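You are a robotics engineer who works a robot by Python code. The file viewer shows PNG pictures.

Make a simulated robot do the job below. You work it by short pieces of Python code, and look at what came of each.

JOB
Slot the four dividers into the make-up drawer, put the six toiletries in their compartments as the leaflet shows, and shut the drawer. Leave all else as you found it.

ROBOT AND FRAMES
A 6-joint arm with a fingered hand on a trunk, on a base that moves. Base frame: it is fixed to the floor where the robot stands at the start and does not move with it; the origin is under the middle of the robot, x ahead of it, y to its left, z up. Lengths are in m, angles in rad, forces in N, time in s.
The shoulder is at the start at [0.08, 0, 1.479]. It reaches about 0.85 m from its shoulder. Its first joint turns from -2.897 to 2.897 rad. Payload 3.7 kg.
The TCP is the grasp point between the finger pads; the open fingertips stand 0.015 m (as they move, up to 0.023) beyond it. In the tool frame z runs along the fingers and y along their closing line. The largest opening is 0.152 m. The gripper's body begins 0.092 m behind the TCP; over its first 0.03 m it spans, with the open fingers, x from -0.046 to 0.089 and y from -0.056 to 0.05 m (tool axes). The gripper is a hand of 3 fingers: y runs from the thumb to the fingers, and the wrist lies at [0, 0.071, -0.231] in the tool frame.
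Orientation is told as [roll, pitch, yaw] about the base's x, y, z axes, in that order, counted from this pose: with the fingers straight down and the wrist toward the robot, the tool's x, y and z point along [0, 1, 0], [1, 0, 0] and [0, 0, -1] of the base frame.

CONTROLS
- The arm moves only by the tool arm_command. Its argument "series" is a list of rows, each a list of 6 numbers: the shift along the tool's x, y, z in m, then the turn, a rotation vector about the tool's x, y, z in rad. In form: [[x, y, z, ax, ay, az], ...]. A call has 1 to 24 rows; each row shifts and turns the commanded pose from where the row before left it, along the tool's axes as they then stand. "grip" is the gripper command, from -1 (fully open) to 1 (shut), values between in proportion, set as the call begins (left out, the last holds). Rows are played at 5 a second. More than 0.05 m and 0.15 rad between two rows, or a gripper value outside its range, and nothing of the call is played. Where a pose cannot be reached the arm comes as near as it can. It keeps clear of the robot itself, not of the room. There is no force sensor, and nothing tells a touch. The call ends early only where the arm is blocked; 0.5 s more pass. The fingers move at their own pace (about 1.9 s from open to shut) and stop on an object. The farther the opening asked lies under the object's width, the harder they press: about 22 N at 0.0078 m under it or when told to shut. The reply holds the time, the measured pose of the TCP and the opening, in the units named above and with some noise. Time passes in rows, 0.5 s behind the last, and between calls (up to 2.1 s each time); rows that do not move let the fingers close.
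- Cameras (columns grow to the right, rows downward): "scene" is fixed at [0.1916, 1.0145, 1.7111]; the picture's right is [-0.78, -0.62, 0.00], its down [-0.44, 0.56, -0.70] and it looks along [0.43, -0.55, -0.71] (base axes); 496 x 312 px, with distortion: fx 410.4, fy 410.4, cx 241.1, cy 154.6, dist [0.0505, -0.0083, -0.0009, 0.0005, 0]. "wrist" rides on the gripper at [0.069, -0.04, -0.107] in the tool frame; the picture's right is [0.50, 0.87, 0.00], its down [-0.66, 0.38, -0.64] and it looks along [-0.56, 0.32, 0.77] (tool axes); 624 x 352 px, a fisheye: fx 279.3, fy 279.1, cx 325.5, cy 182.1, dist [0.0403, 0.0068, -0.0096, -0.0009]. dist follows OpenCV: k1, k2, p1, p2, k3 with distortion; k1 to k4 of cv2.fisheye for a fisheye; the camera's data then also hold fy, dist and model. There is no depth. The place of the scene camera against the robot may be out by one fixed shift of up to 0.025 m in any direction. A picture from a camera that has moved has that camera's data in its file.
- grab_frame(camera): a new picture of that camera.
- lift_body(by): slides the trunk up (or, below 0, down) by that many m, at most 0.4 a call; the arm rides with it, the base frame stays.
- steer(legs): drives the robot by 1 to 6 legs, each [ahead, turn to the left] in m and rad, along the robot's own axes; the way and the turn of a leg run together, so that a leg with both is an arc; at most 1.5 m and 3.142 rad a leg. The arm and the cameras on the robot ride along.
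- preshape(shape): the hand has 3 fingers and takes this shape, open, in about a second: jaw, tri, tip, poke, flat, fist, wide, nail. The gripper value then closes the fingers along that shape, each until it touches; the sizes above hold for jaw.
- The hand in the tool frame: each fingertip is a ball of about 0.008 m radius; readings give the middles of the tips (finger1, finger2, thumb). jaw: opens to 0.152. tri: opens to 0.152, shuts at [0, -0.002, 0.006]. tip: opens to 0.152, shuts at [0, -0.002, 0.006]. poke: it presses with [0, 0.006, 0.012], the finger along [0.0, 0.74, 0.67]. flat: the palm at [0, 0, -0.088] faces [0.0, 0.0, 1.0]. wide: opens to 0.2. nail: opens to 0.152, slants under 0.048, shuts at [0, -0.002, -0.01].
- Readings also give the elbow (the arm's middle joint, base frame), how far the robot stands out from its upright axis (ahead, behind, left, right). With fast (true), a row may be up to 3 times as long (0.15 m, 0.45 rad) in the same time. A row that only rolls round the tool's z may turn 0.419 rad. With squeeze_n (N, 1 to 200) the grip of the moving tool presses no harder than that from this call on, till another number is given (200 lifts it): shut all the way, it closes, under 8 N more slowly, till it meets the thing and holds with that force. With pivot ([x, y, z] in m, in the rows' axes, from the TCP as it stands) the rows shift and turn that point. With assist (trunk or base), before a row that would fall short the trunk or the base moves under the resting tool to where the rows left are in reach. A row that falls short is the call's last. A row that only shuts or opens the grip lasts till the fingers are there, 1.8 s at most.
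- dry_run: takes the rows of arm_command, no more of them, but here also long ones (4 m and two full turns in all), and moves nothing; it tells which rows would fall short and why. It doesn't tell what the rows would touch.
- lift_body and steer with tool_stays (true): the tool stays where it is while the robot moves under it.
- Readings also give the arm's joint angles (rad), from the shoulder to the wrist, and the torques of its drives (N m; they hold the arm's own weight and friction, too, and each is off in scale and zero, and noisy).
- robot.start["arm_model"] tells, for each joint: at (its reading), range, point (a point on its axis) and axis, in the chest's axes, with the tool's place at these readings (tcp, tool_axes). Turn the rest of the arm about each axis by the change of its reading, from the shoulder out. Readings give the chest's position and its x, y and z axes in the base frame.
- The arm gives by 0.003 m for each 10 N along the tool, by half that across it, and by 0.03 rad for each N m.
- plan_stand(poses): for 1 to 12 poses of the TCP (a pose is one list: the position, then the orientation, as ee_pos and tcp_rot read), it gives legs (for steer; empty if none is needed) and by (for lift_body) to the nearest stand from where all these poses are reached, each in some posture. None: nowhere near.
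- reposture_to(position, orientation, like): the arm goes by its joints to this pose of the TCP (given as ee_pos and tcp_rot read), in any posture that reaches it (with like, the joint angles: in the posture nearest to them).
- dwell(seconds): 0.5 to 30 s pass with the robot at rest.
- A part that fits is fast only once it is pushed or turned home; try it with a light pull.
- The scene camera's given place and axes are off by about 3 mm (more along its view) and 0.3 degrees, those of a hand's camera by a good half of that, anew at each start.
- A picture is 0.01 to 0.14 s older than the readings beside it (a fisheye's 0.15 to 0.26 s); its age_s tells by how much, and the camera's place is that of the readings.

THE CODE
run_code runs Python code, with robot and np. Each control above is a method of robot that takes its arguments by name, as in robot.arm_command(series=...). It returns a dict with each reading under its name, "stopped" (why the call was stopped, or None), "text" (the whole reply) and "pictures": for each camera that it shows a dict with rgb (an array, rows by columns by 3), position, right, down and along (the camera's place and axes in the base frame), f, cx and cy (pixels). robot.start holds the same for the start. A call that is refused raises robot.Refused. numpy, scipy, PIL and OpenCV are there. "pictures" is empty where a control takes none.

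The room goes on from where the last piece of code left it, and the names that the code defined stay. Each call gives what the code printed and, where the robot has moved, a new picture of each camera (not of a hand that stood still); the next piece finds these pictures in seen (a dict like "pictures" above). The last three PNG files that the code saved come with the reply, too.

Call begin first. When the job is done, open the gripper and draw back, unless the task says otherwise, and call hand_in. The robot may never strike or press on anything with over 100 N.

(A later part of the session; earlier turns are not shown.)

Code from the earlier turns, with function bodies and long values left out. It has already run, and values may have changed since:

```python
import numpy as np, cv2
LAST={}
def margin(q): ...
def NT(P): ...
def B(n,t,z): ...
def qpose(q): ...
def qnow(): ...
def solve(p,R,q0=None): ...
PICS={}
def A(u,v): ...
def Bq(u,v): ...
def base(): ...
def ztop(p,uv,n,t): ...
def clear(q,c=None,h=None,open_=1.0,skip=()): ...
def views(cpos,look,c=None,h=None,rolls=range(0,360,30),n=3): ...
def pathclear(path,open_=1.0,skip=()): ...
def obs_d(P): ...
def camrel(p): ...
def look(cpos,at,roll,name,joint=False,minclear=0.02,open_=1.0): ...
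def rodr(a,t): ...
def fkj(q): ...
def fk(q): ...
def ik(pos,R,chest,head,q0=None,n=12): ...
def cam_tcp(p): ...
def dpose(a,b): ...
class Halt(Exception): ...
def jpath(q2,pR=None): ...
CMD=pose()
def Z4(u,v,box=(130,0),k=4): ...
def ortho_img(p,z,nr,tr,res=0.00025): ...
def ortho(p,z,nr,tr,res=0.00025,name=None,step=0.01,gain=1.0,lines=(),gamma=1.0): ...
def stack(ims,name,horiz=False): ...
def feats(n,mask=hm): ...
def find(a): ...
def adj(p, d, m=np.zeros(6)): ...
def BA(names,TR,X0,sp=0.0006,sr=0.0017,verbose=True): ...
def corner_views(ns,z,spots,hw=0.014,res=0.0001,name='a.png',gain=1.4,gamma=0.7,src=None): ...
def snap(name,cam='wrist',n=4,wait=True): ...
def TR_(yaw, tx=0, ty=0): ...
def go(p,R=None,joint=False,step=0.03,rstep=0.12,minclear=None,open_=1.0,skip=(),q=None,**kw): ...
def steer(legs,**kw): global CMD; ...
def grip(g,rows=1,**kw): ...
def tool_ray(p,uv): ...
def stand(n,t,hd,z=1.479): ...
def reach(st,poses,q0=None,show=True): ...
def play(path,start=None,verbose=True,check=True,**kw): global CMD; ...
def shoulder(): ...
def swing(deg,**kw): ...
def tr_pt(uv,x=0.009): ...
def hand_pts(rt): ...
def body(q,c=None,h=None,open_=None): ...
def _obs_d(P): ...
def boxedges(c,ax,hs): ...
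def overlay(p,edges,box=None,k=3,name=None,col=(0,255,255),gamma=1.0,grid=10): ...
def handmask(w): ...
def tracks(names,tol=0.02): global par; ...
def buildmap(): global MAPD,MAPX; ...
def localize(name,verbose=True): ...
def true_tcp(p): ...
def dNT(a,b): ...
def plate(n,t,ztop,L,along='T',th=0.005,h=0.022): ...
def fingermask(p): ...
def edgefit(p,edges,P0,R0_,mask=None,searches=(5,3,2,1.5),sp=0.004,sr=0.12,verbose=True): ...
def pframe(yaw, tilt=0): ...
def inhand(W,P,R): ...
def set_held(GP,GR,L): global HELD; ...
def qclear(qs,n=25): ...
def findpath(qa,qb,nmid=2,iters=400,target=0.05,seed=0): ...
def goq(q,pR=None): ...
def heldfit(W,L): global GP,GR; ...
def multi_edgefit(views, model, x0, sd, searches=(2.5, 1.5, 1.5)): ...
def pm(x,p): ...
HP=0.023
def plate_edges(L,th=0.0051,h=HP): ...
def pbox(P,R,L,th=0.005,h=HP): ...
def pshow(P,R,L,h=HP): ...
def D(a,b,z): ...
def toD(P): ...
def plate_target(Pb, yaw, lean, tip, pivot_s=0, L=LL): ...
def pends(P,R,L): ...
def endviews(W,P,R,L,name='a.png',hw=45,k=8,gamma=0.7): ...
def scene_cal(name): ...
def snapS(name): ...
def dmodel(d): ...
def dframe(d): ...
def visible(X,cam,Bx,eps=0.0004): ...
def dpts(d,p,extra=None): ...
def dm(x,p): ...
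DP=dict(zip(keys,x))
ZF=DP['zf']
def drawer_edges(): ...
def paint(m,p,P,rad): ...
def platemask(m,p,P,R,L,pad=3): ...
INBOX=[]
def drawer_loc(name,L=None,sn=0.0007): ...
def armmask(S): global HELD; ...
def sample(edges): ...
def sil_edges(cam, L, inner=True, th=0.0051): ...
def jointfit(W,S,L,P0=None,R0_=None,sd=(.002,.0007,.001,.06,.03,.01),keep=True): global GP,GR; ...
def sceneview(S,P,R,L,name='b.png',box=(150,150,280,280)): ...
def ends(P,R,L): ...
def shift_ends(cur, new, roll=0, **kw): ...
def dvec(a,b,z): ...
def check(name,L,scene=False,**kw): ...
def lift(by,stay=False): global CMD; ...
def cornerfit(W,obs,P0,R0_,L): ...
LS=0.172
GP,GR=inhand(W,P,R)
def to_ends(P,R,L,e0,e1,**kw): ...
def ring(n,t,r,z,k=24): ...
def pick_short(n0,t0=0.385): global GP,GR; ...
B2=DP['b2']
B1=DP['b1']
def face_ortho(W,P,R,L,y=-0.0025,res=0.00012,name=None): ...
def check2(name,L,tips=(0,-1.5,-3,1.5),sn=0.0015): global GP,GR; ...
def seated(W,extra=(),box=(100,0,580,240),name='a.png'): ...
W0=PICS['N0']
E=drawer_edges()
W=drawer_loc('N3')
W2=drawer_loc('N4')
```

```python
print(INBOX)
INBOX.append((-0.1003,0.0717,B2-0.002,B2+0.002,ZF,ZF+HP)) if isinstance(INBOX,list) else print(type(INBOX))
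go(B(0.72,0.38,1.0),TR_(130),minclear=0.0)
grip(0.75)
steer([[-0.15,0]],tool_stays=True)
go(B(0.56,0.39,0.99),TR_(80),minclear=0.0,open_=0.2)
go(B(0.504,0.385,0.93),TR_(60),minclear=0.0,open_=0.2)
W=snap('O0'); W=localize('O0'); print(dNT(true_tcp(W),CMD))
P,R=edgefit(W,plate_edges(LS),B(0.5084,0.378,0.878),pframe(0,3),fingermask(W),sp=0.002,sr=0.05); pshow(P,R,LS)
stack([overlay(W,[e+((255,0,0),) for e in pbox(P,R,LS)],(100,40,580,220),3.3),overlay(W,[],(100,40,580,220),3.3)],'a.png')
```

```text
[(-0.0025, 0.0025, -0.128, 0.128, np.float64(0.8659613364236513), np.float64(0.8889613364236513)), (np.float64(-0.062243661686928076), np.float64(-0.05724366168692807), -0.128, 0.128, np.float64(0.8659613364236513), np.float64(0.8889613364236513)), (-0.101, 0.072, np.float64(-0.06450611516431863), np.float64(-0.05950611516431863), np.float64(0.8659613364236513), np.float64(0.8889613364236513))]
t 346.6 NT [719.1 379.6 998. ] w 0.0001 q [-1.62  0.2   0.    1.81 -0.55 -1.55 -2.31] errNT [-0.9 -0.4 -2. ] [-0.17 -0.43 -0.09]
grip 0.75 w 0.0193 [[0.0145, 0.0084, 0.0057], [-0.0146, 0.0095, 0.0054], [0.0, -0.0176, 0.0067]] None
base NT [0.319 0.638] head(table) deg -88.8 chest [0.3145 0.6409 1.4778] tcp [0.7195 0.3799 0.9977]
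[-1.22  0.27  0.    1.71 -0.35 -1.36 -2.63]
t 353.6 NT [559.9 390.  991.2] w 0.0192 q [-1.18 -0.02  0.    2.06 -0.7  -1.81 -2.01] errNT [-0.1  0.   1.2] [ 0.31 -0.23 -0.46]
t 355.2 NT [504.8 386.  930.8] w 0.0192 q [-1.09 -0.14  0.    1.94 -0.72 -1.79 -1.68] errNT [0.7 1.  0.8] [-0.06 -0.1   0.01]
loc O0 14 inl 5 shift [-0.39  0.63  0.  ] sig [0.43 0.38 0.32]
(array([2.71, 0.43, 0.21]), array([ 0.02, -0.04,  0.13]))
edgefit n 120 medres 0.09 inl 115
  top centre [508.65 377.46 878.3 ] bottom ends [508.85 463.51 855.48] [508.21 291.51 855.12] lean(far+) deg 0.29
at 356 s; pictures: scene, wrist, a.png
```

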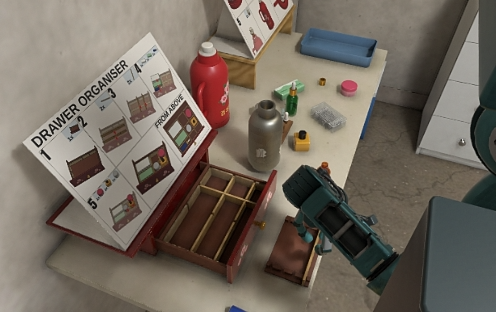

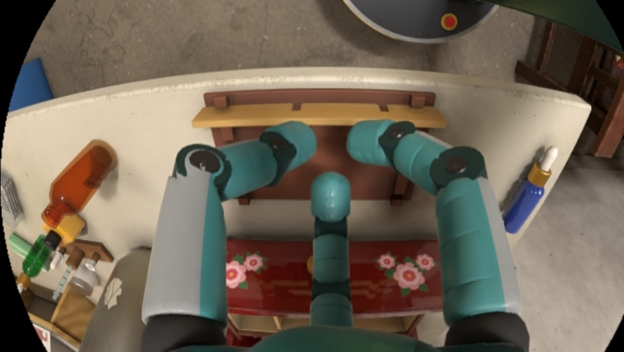

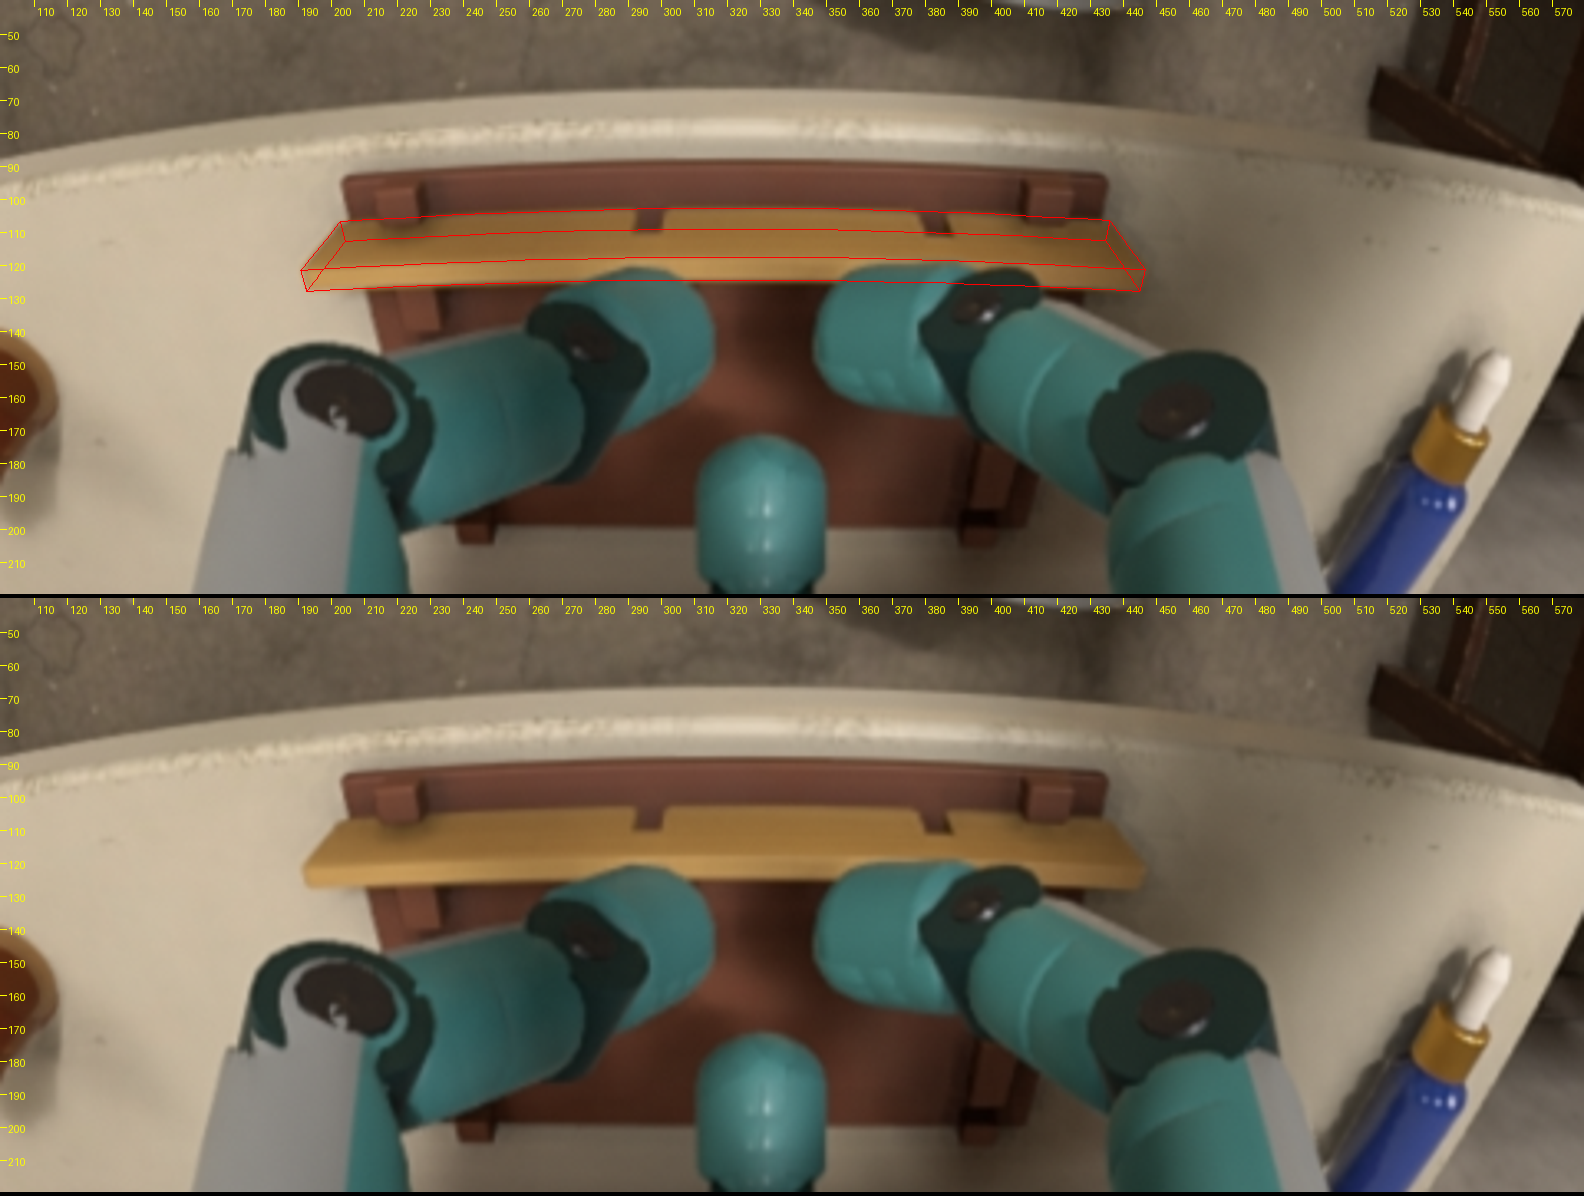

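```python
INBOX.pop()
go(B(0.5022,0.385,0.90),TR_(60),step=0.01)
W=snap('O1'); print(dNT(true_tcp(W),CMD))
P,R=edgefit(W,plate_edges(LS),B(0.5084,0.378,0.878),pframe(0,1),fingermask(W),sp=0.002,sr=0.05); pshow(P,R,LS)
print('plate - tcp',NT(P-true_tcp(W)[0])*1000, 'plate-cmd',NT(P-CMD[0])*1000)
stack([overlay(W,[e+((255,0,0),) for e in pbox(P,R,LS)],(100,40,580,220),3.3),overlay(W,[],(100,40,580,220),3.3)],'a.png')
for nm in ('Gs',):
    w=PICS[nm]; print(nm,dNT(true_tcp(w),w['cmd']),NT(w['cmd'][0]))
```

```text
t 356.9 NT [504.1 386.  900.4] w 0.0192 q [-1.08 -0.14  0.    1.84 -0.7  -1.7  -1.6 ] errNT [2.  1.  0.4] [-0.06 -0.1   0.01]
(array([0.75, 0.67, 0.06]), array([-0.  , -0.07,  0.13]))
edgefit n 47 medres 0.11 inl 43
  top centre [506.99 379.03 877.88] bottom ends [508.35 464.62 853.43] [505.75 292.66 856.33] lean(far+) deg -0.16
plate - tcp [  4.0373  -6.6354 -22.1829] plate-cmd [  4.7922  -5.9699 -22.1242]
Gs (array([ 1.03, -0.73,  0.44]), array([-0.01,  0.15,  0.18])) [0.5298 0.385  0.876 ]
at 357 s; pictures: scene, wrist, a.png
```

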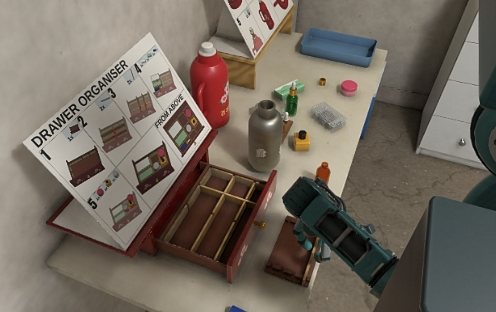

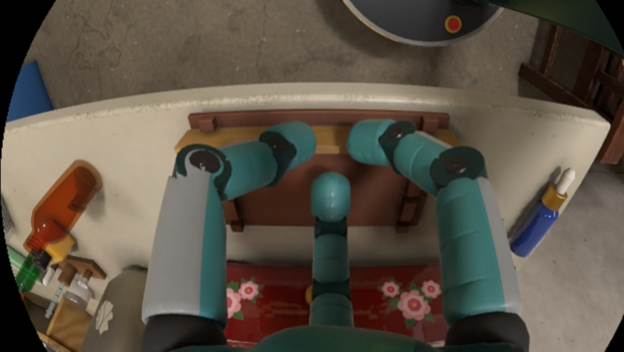

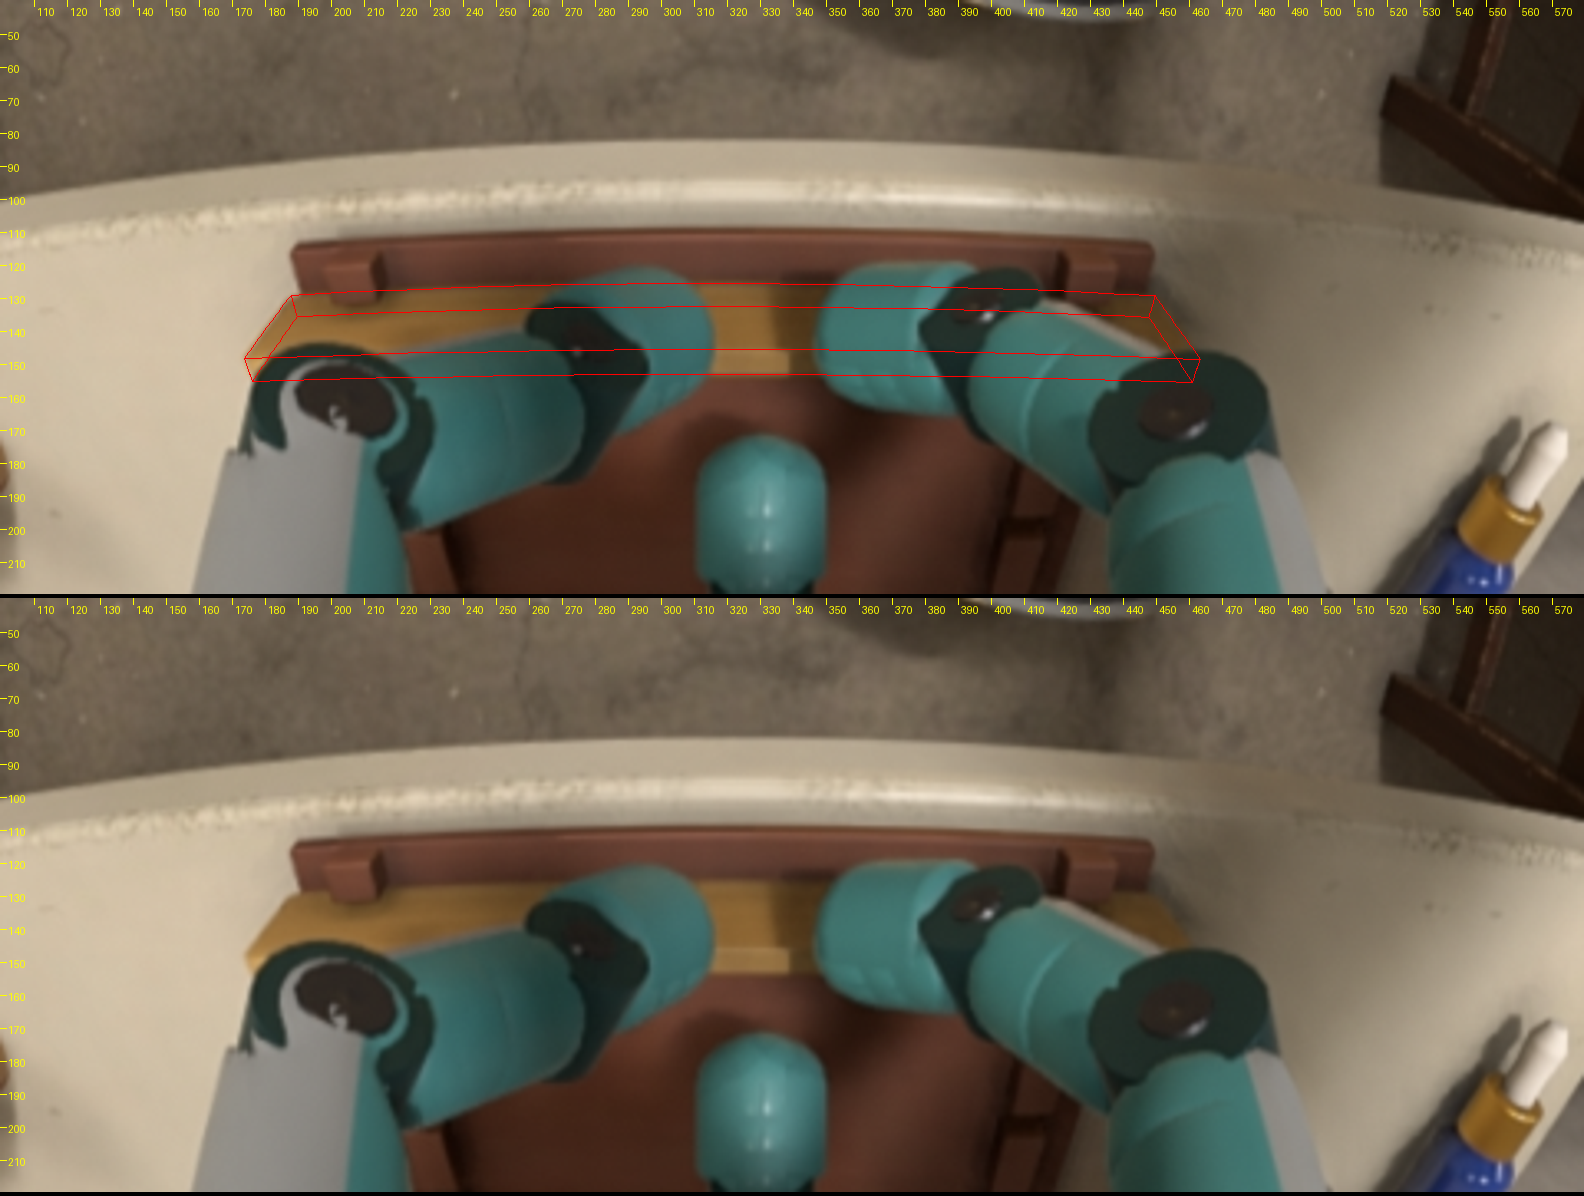

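```python
pick_short(0.5066)
```

```text
t 357.9 NT [502.8 385.2 899. ] w 0.0192 q [-1.08 -0.14  0.    1.83 -0.7  -1.69 -1.6 ] errNT [0.4 0.2 1. ] [-0.06 -0.1   0.12]
t 359.3 NT [503.5 385.3 875.8] w 0.0192 q [-1.08 -0.14  0.    1.74 -0.7  -1.63 -1.54] errNT [ 1.1  0.3 -0.2] [-0.06 -0.1   0.12]
grip 1.0 w 0.0022 [[0.0094, 0.0047, 0.0059], [-0.0135, 0.0068, 0.0072], [0.0, -0.0077, 0.0072]] None
t 361.1 NT [501.9 385.7 877. ] w 0.0049 q [-1.08 -0.14  0.    1.74 -0.7  -1.63 -1.55] errNT [0.4 0.7 1. ] [-0.06 -0.1   0.12]
grip 1.0 w 0.0045 [[0.0059, 0.0037, 0.004], [-0.0103, 0.0073, 0.0064], [0.0004, -0.0073, 0.0047]] None
(array([1.53, 1.68, 0.24]), array([ 0.  , -0.14,  0.15])) [[0.0059, 0.0037, 0.004], [-0.0103, 0.0073, 0.0064], [0.0004, -0.0073, 0.0047]] 0.0045
edgefit n 51 medres 0.15 inl 42
  top centre [507.89 380.09 879.84] bottom ends [508.34 465.4  854.4 ] [505.91 293.49 859.32] lean(far+) deg 1.87
[-7.6044 -3.1965 -3.5841]
t 364.1 NT [502.8 385.1 884.2] w 0.0045 q [-1.08 -0.15  0.    1.78 -0.7  -1.65 -1.56] errNT [1.4 0.1 1.2] [-0.06 -0.1   0.01]
edgefit n 54 medres 0.11 inl 49
  top centre [507.68 381.37 886.51] bottom ends [507.52 466.73 861.21] [505.02 294.81 865.9 ] lean(far+) deg 3.5
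  in-hand change mm [-0.44  0.24 -0.47] deg [-1.61  0.03  0.02]
[[0.0059, 0.0037, 0.004], [-0.0103, 0.0073, 0.0064], [0.0004, -0.0073, 0.0047]] 0.0045
at 365 s; pictures: scene, wrist, a.png
```

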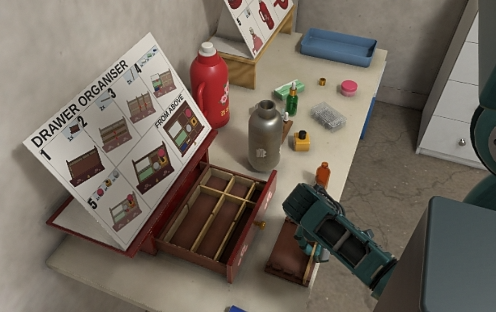

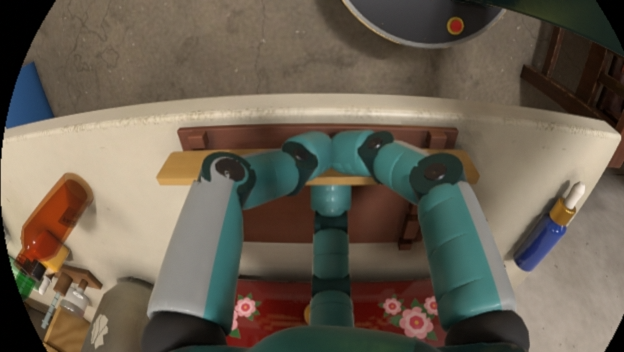

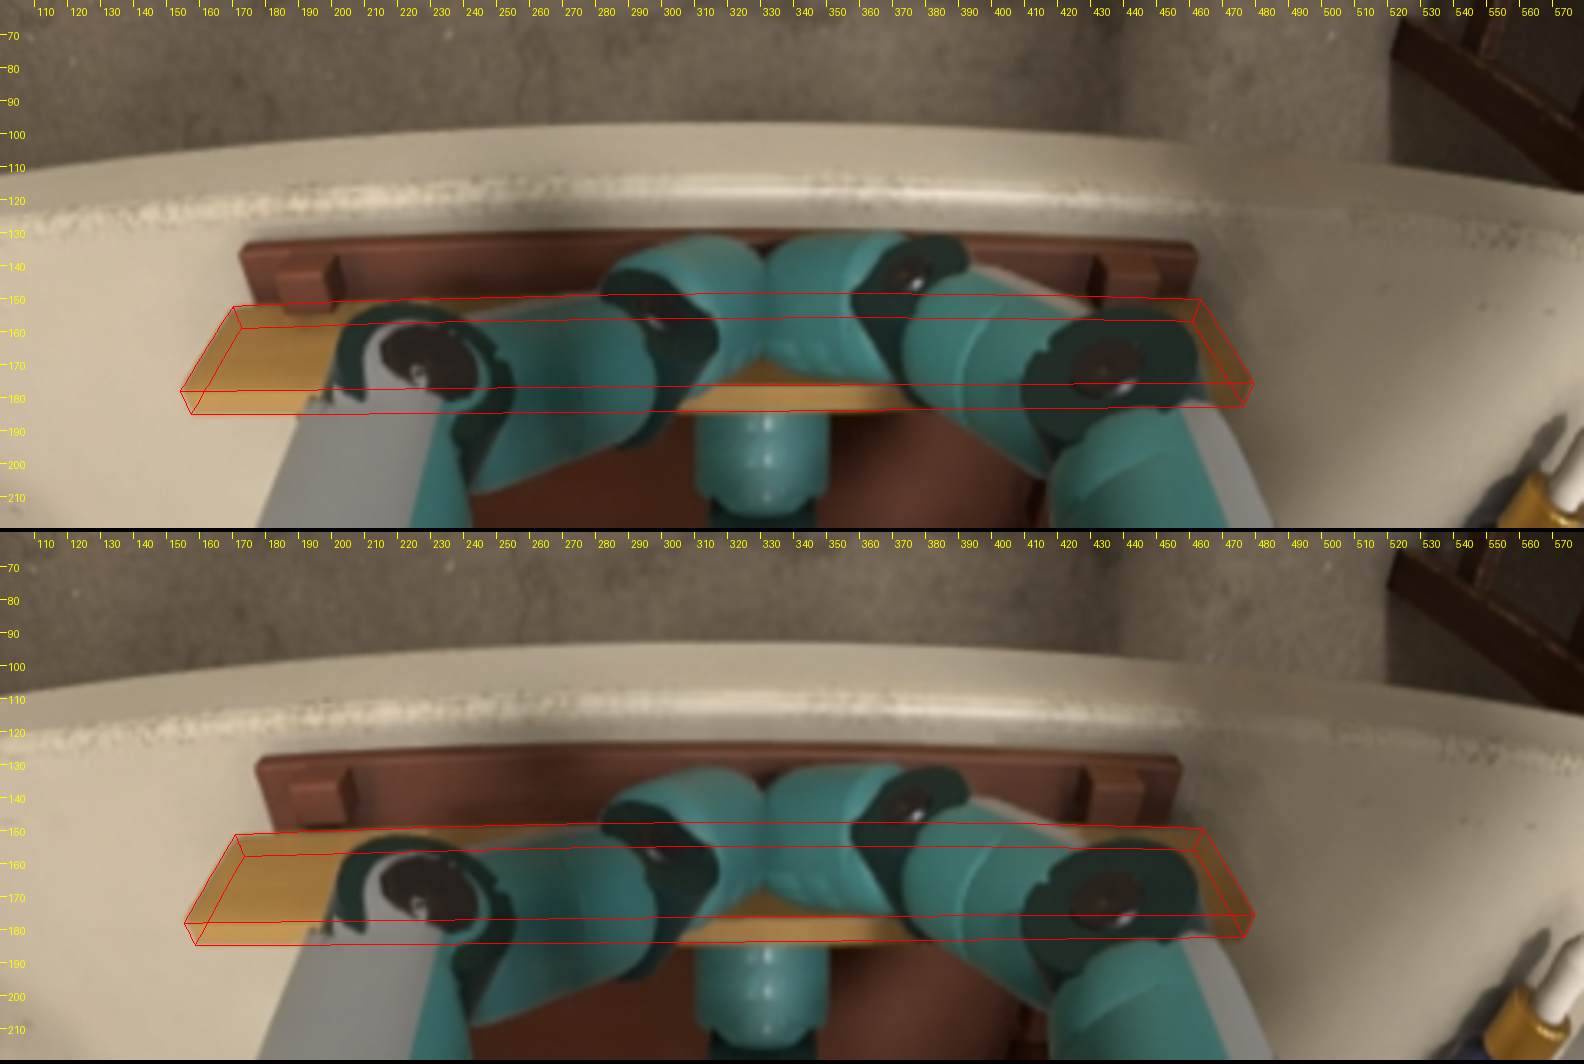

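```python
go(CMD[0]+[0,0,0.02],step=0.005)
go(CMD[0]+[0,0,0.04],step=0.015)
W=snap('O2'); S=snapS('O2s'); P,R=heldfit(W,LS); set_held(GP,GR,LS)
P,R=jointfit(W,S,LS,sd=(.002,.001,.002,.06,.03,.02))
sceneview(S,P,R,LS,box=(260,180,360,290))
stack([overlay(W,[e+((255,0,0),) for e in pbox(P,R,LS)],(100,100,580,220),3.3),overlay(W,[],(100,100,580,220),3.3)],'a.png')
```

```text
t 365.7 NT [501.4 386.3 902.8] w 0.0045 q [-1.08 -0.15  0.    1.85 -0.7  -1.7  -1.61] errNT [-0.1  1.3 -0.2] [-0.06 -0.1   0.12]
t 366.7 NT [500.6 386.7 944. ] w 0.0045 q [-1.08 -0.14  0.    2.   -0.72 -1.82 -1.71] errNT [-0.9  1.7  1. ] [-0.09 -0.15  0.01]
edgefit n 54 medres 0.09 inl 48
  top centre [507.27 379.64 946.2 ] bottom ends [505.7  465.52 922.77] [505.63 293.52 923.73] lean(far+) deg 4.0
  in-hand change mm [1.47 0.02 0.26] deg [-0.35  1.16  0.92]
  change mm [-0.17  0.01 -0.08] deg [ 0.22 -0.17 -0.12] lean 3.78
  ends in drawer frame [-262.41   87.94  922.45] [-261.83  -84.05  923.94]
at 367 s; pictures: scene, wrist, b.png, a.png
```

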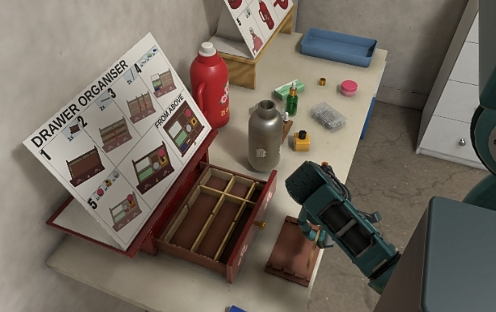

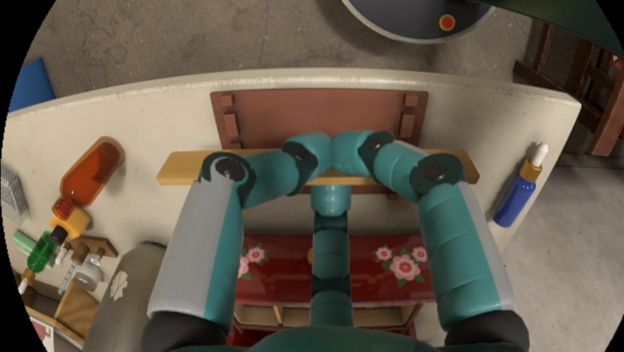

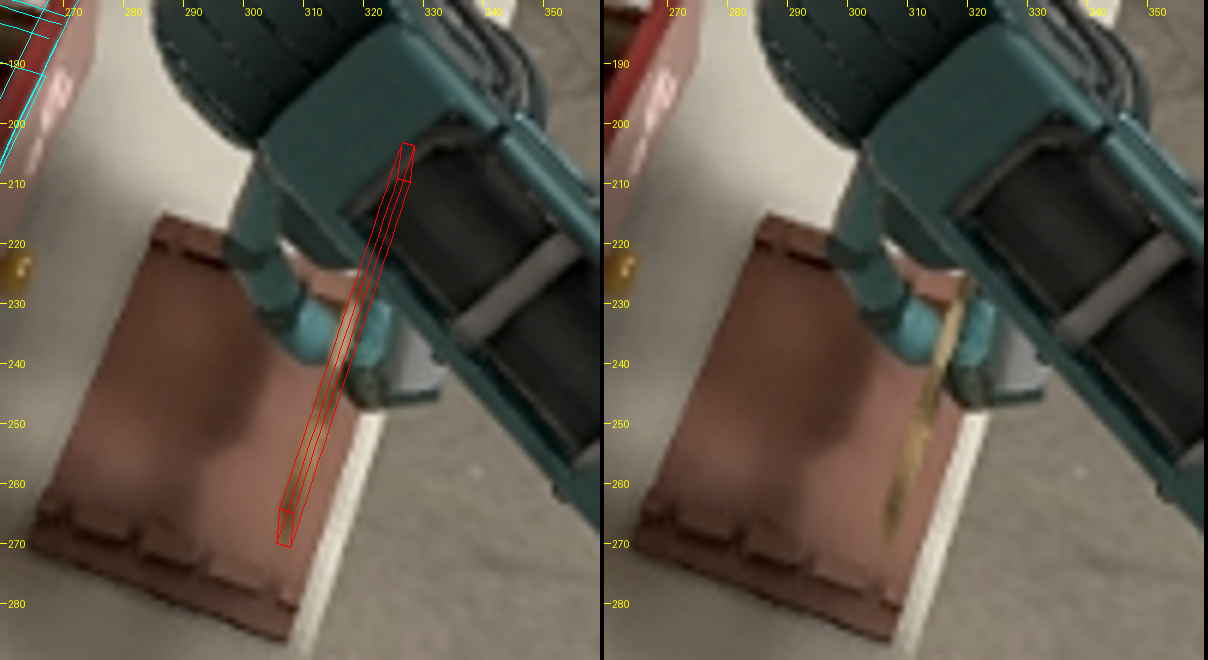

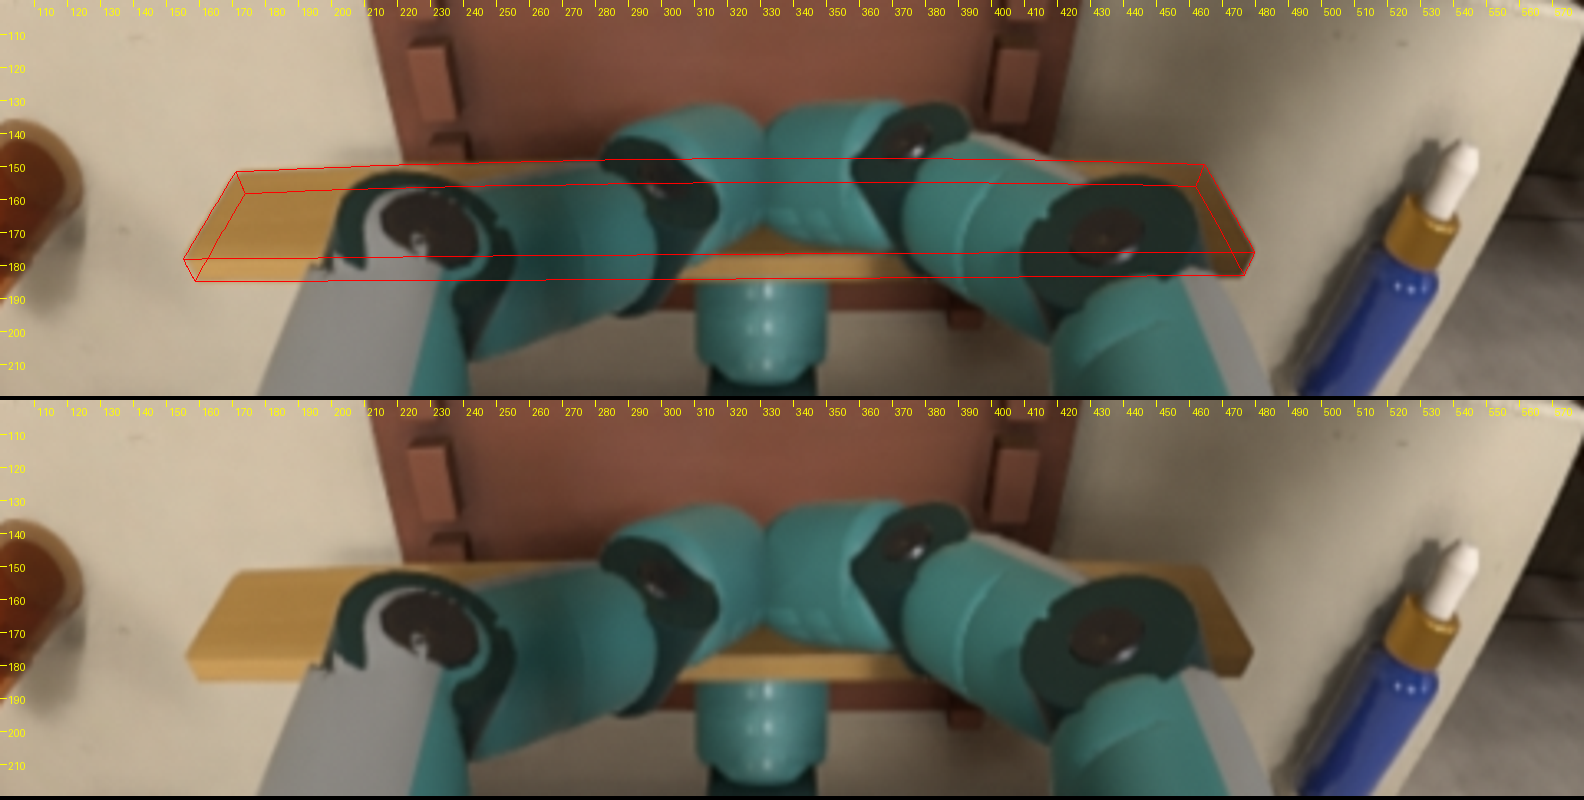

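```python
go(B(0.56,0.39,0.99),TR_(80),minclear=0.005,open_=0.1)
go(B(0.72,0.38,1.0),TR_(130),minclear=0.005,open_=0.1)
steer([[0.11,0]],tool_stays=True)
p,R=plate_target(D(-0.0144+0.004,B1,0.907),90,1.5,1.5,0,LS)
print(reach.__doc__, NT(p))
go(p+[0,0,0.058],R,minclear=0.005,open_=0.1)
W,S,P,R=check('O3',LS,scene=True)
```

```text
t 368.3 NT [562.  391.8 989.7] w 0.0045 q [-1.19 -0.03  0.    2.06 -0.71 -1.81 -2.01] errNT [ 2.   1.8 -0.3] [-0.2   0.21  0.12]
t 370.5 NT [ 720.7  380.3 1002. ] w 0.0045 q [-1.22  0.28  0.    1.71 -0.35 -1.38 -2.64] errNT [0.7 0.3 2. ] [-0.04  0.04 -0.38]
base NT [0.32  0.531] head(table) deg -88.8 chest [0.3177 0.5308 1.479 ] tcp [0.7209 0.3806 1.0011]
[-1.51  0.21  0.    1.8  -0.5  -1.51 -2.4 ]
None [0.7495 0.3794 0.9263]
t 374.9 NT [749.5 380.4 984.6] w 0.0045 q [-1.43  0.23  0.    1.71 -0.23 -1.29 -2.73] errNT [-0.   0.9  0.3] [ 0.1  -0.17  0.27]
drawer_loc shift [-0.35 -0.56 -0.09] [-0.07 -0.03  0.04]  tcp-cmd [0.07 0.6  0.18] [ 0.14 -0.16  0.18]
  change mm [ 0.12  0.53 -0.56] deg [-1.79  0.33  0.22] lean 3.15
  ends in drawer frame [-96.22   7.66 962.63] [ 75.73   8.81 966.62]
  tips [[0.0055, 0.0038, 0.0043], [-0.0103, 0.0073, 0.0064], [0.0004, -0.0073, 0.0047]] 0.0045
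at 375 s; pictures: scene, wrist, a.png
```

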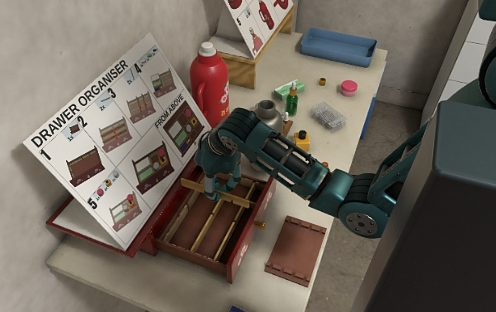

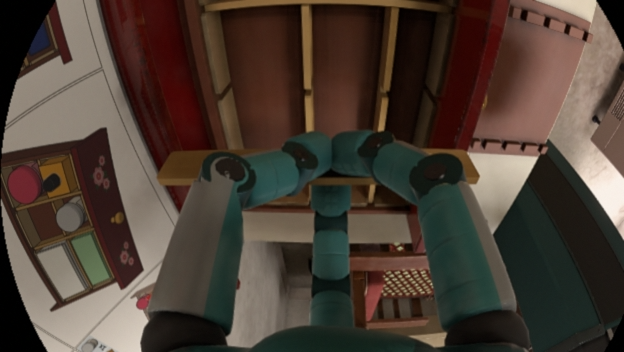

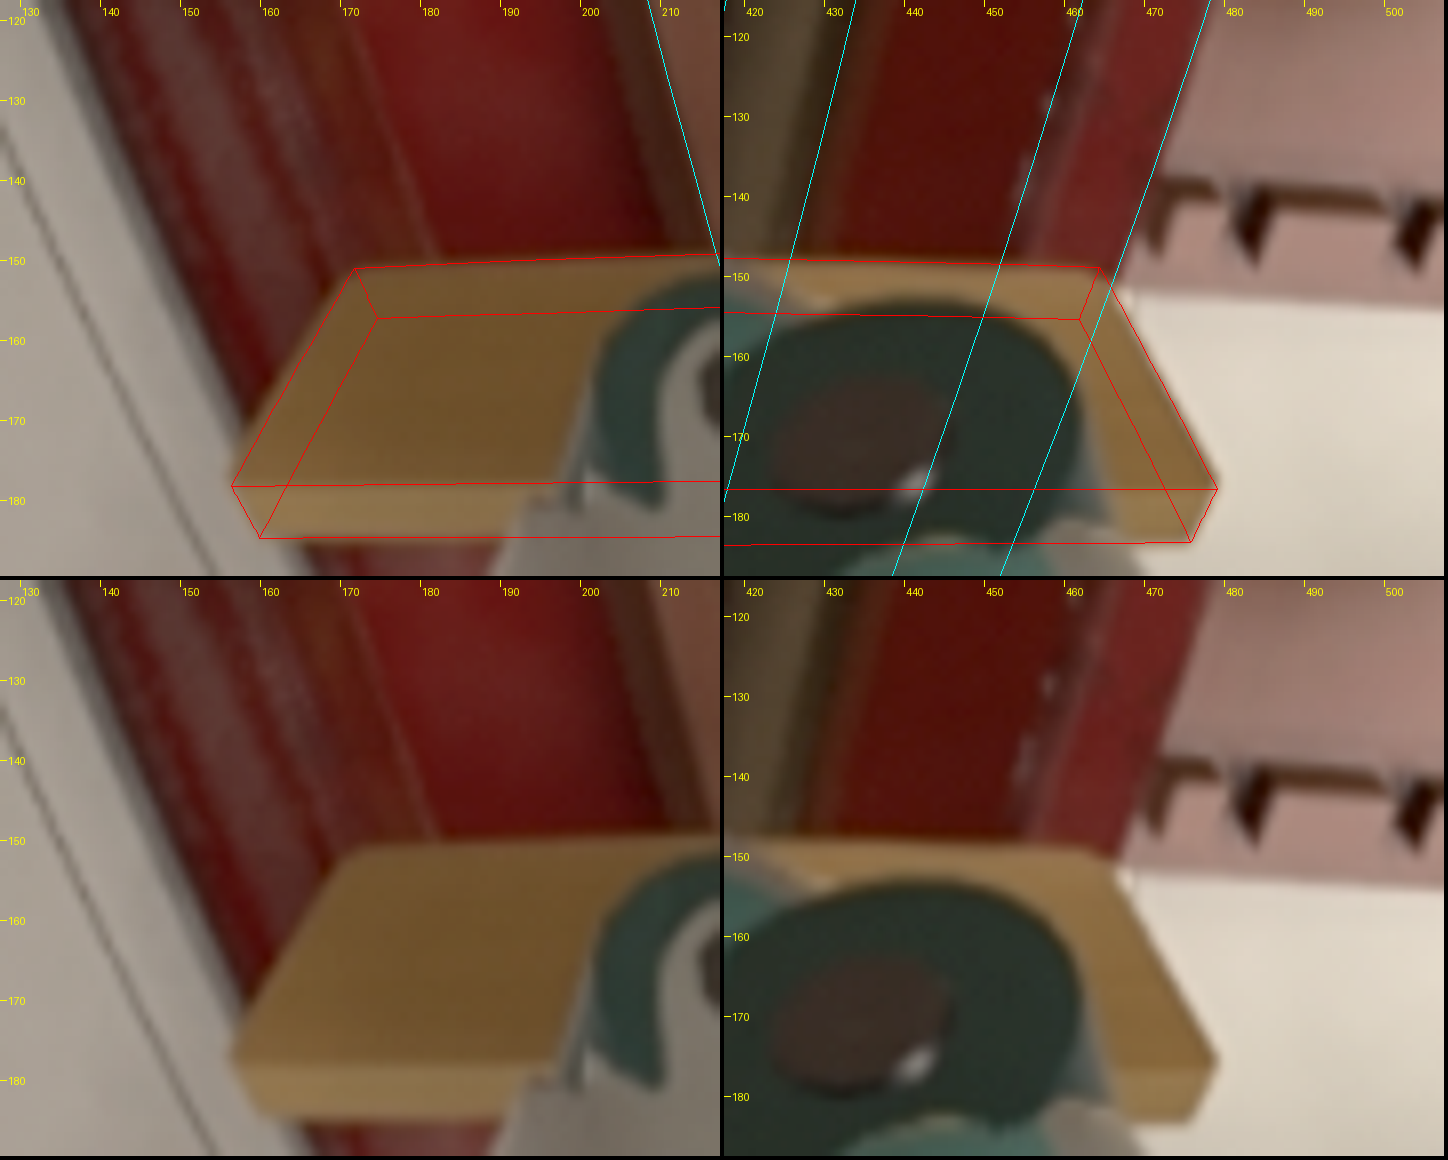

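```python
cur=ends(P,R,LS)
new=np.array([D(-0.0972,B1-0.0003,0.9045),D(0.0748,B1-0.0003,0.9065)])
shift_ends(cur,new+[0,0,0.03],roll=1.5,step=0.01)
go(CMD[0]-[0,0,0.03],step=0.005)
W,S,P,R=check2('O4',LS)
```

```text
t 376.4 NT [747.9 377.9 955.3] w 0.0045 q [-1.41  0.22  0.    1.62 -0.22 -1.2  -2.71] errNT [-0.8 -0.1  0.1] [ 0.07 -0.11  0.04]
t 378.0 NT [746.4 377.1 924. ] w 0.0045 q [-1.41  0.21  0.    1.51 -0.22 -1.09 -2.68] errNT [-2.2 -0.9 -1.2] [ 0.07 -0.11  0.04]
drawer_loc shift [ 0.98 -0.17  0.1 ] [-0.02  0.    0.01]  tcp-cmd [-0.57  0.46 -1.18] [-0.03 -0.21 -0.05]
  pivot in grip 0.25 dz 0
  change mm [ 0.38 -0.71  0.79] deg [ 0.9  -0.17  0.16] lean 0.92
  ends in drawer frame [-97.46   6.67 903.98] [ 74.53   6.49 905.85]
   0.0045 [0.61, 8.99, 0.83, 5.39, -0.27, 0.53, -0.03]
at 379 s; pictures: scene, wrist, a.png, b.png
```

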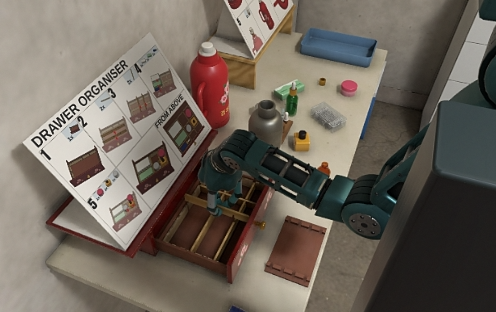

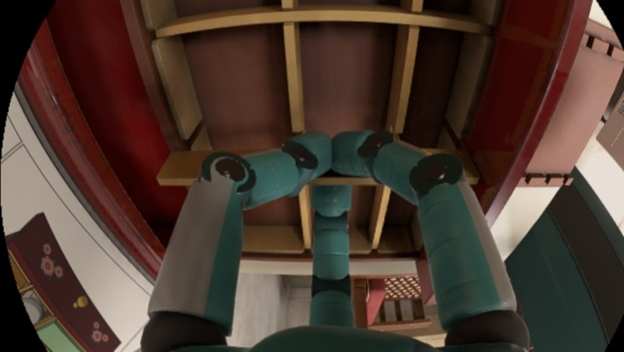

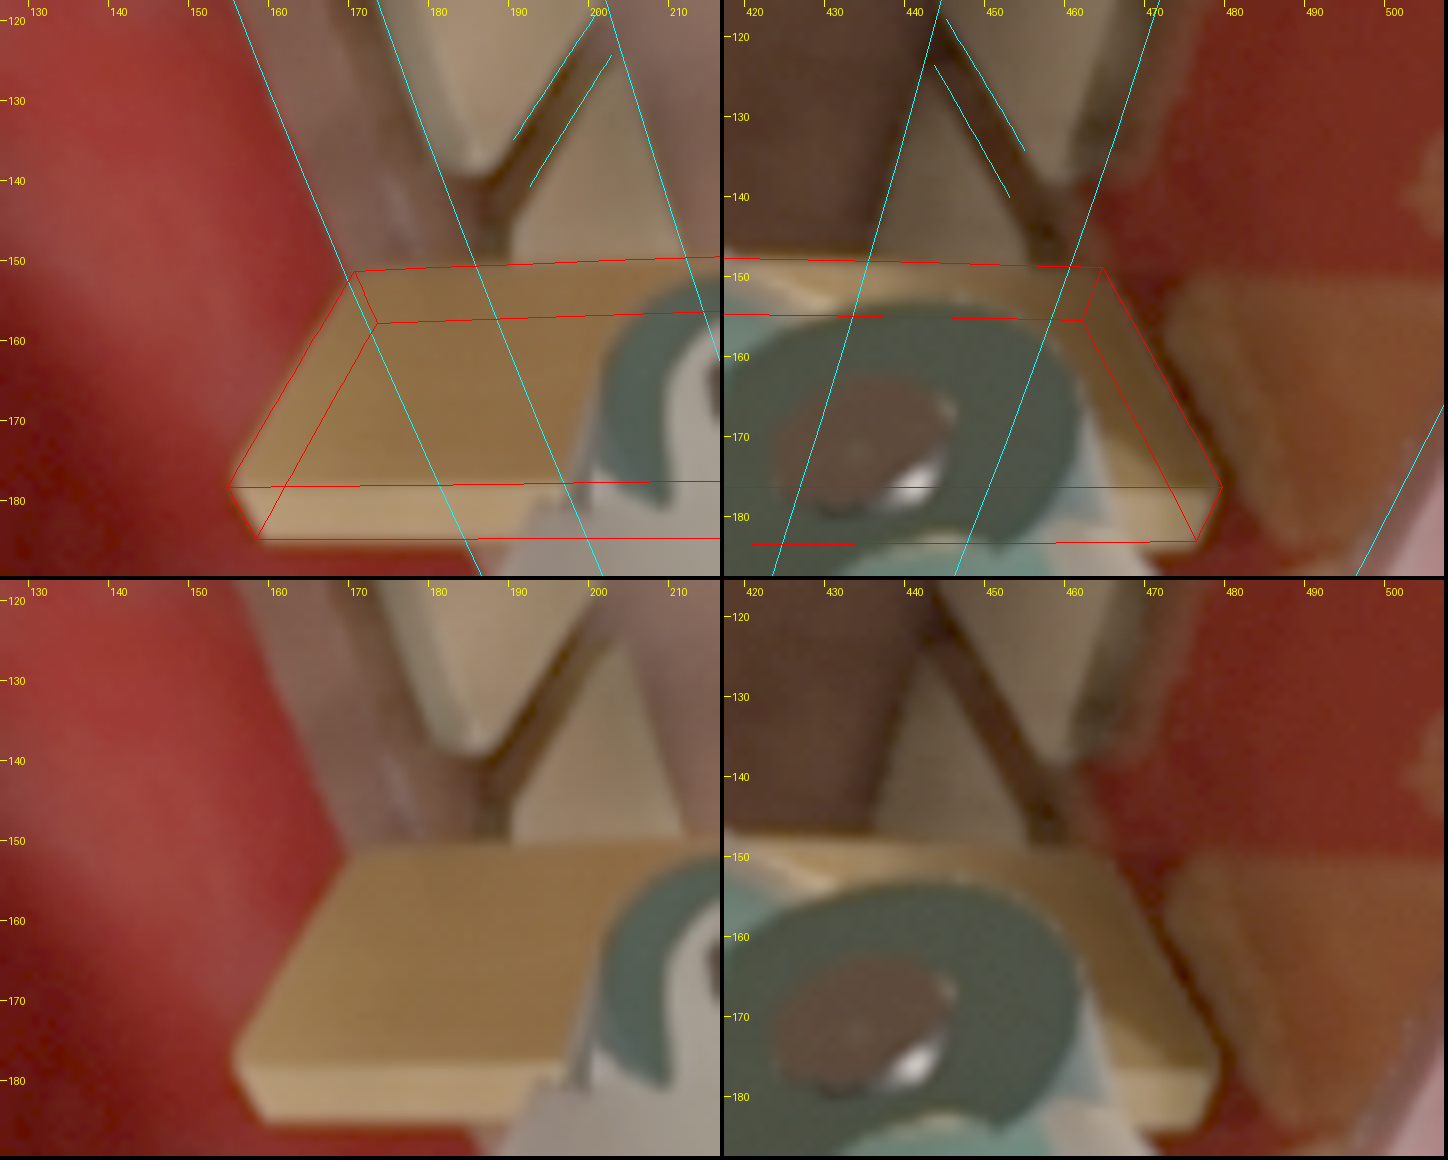

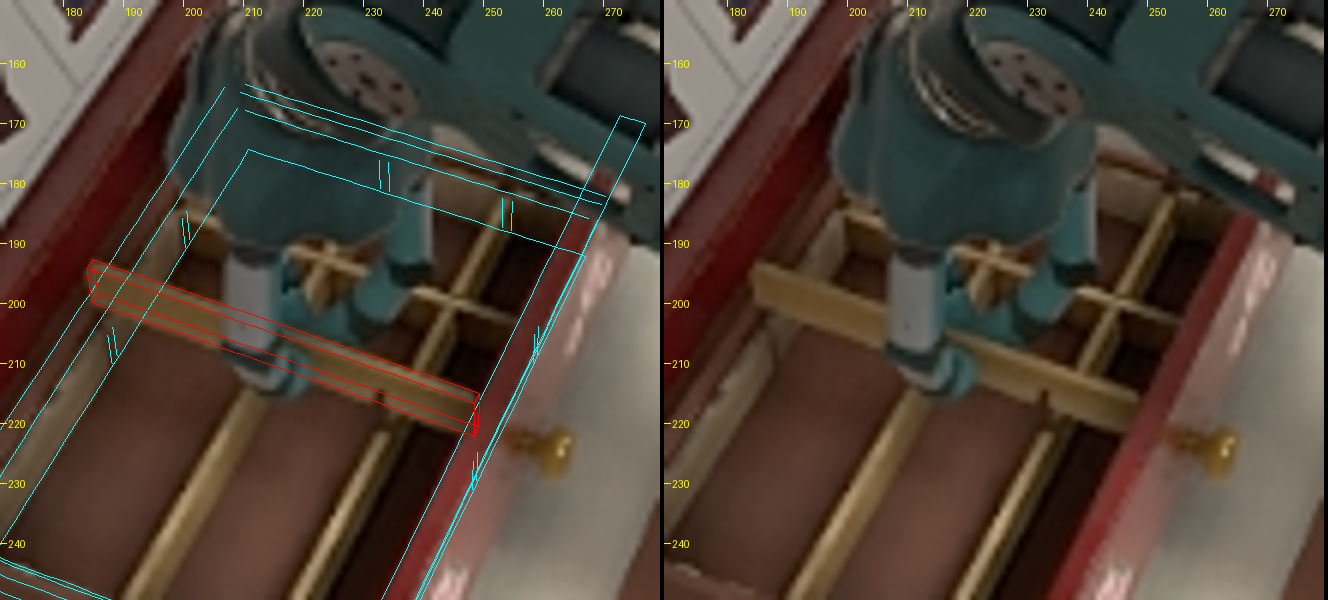

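```python
go(CMD[0]+dvec(-2.3,0.4,-2),step=0.001)
go(CMD[0]+dvec(0,0,-9),step=0.002)
W,S,P,R=check2('O5',LS)
```

```text
t 379.4 NT [746.  378.1 922.7] w 0.0045 q [-1.41  0.21  0.    1.52 -0.22 -1.08 -2.68] errNT [-0.4 -0.2 -0.5] [ 0.07 -0.11  0.04]
t 380.8 NT [746.1 377.6 912.4] w 0.0045 q [-1.41  0.2   0.    1.48 -0.23 -1.05 -2.67] errNT [-0.3 -0.7 -1.8] [ 0.07 -0.11  0.04]
drawer_loc shift [-0.15  0.59 -0.4 ] [0.09 0.01 0.05]  tcp-cmd [-0.61 -0.31 -1.05] [ 0.12 -0.16  0.08]
  pivot in grip -0.25 dz 0
  change mm [ 0.46  0.73 -0.83] deg [ 0.65  0.1  -0.07] lean 0.11
  ends in drawer frame [-99.31   7.16 892.14] [ 72.68   7.17 894.33]
   0.0045 [0.32, 9.06, 0.82, 5.33, -0.3, 0.53, 0.01]
at 381 s; pictures: scene, wrist, a.png, b.png
```

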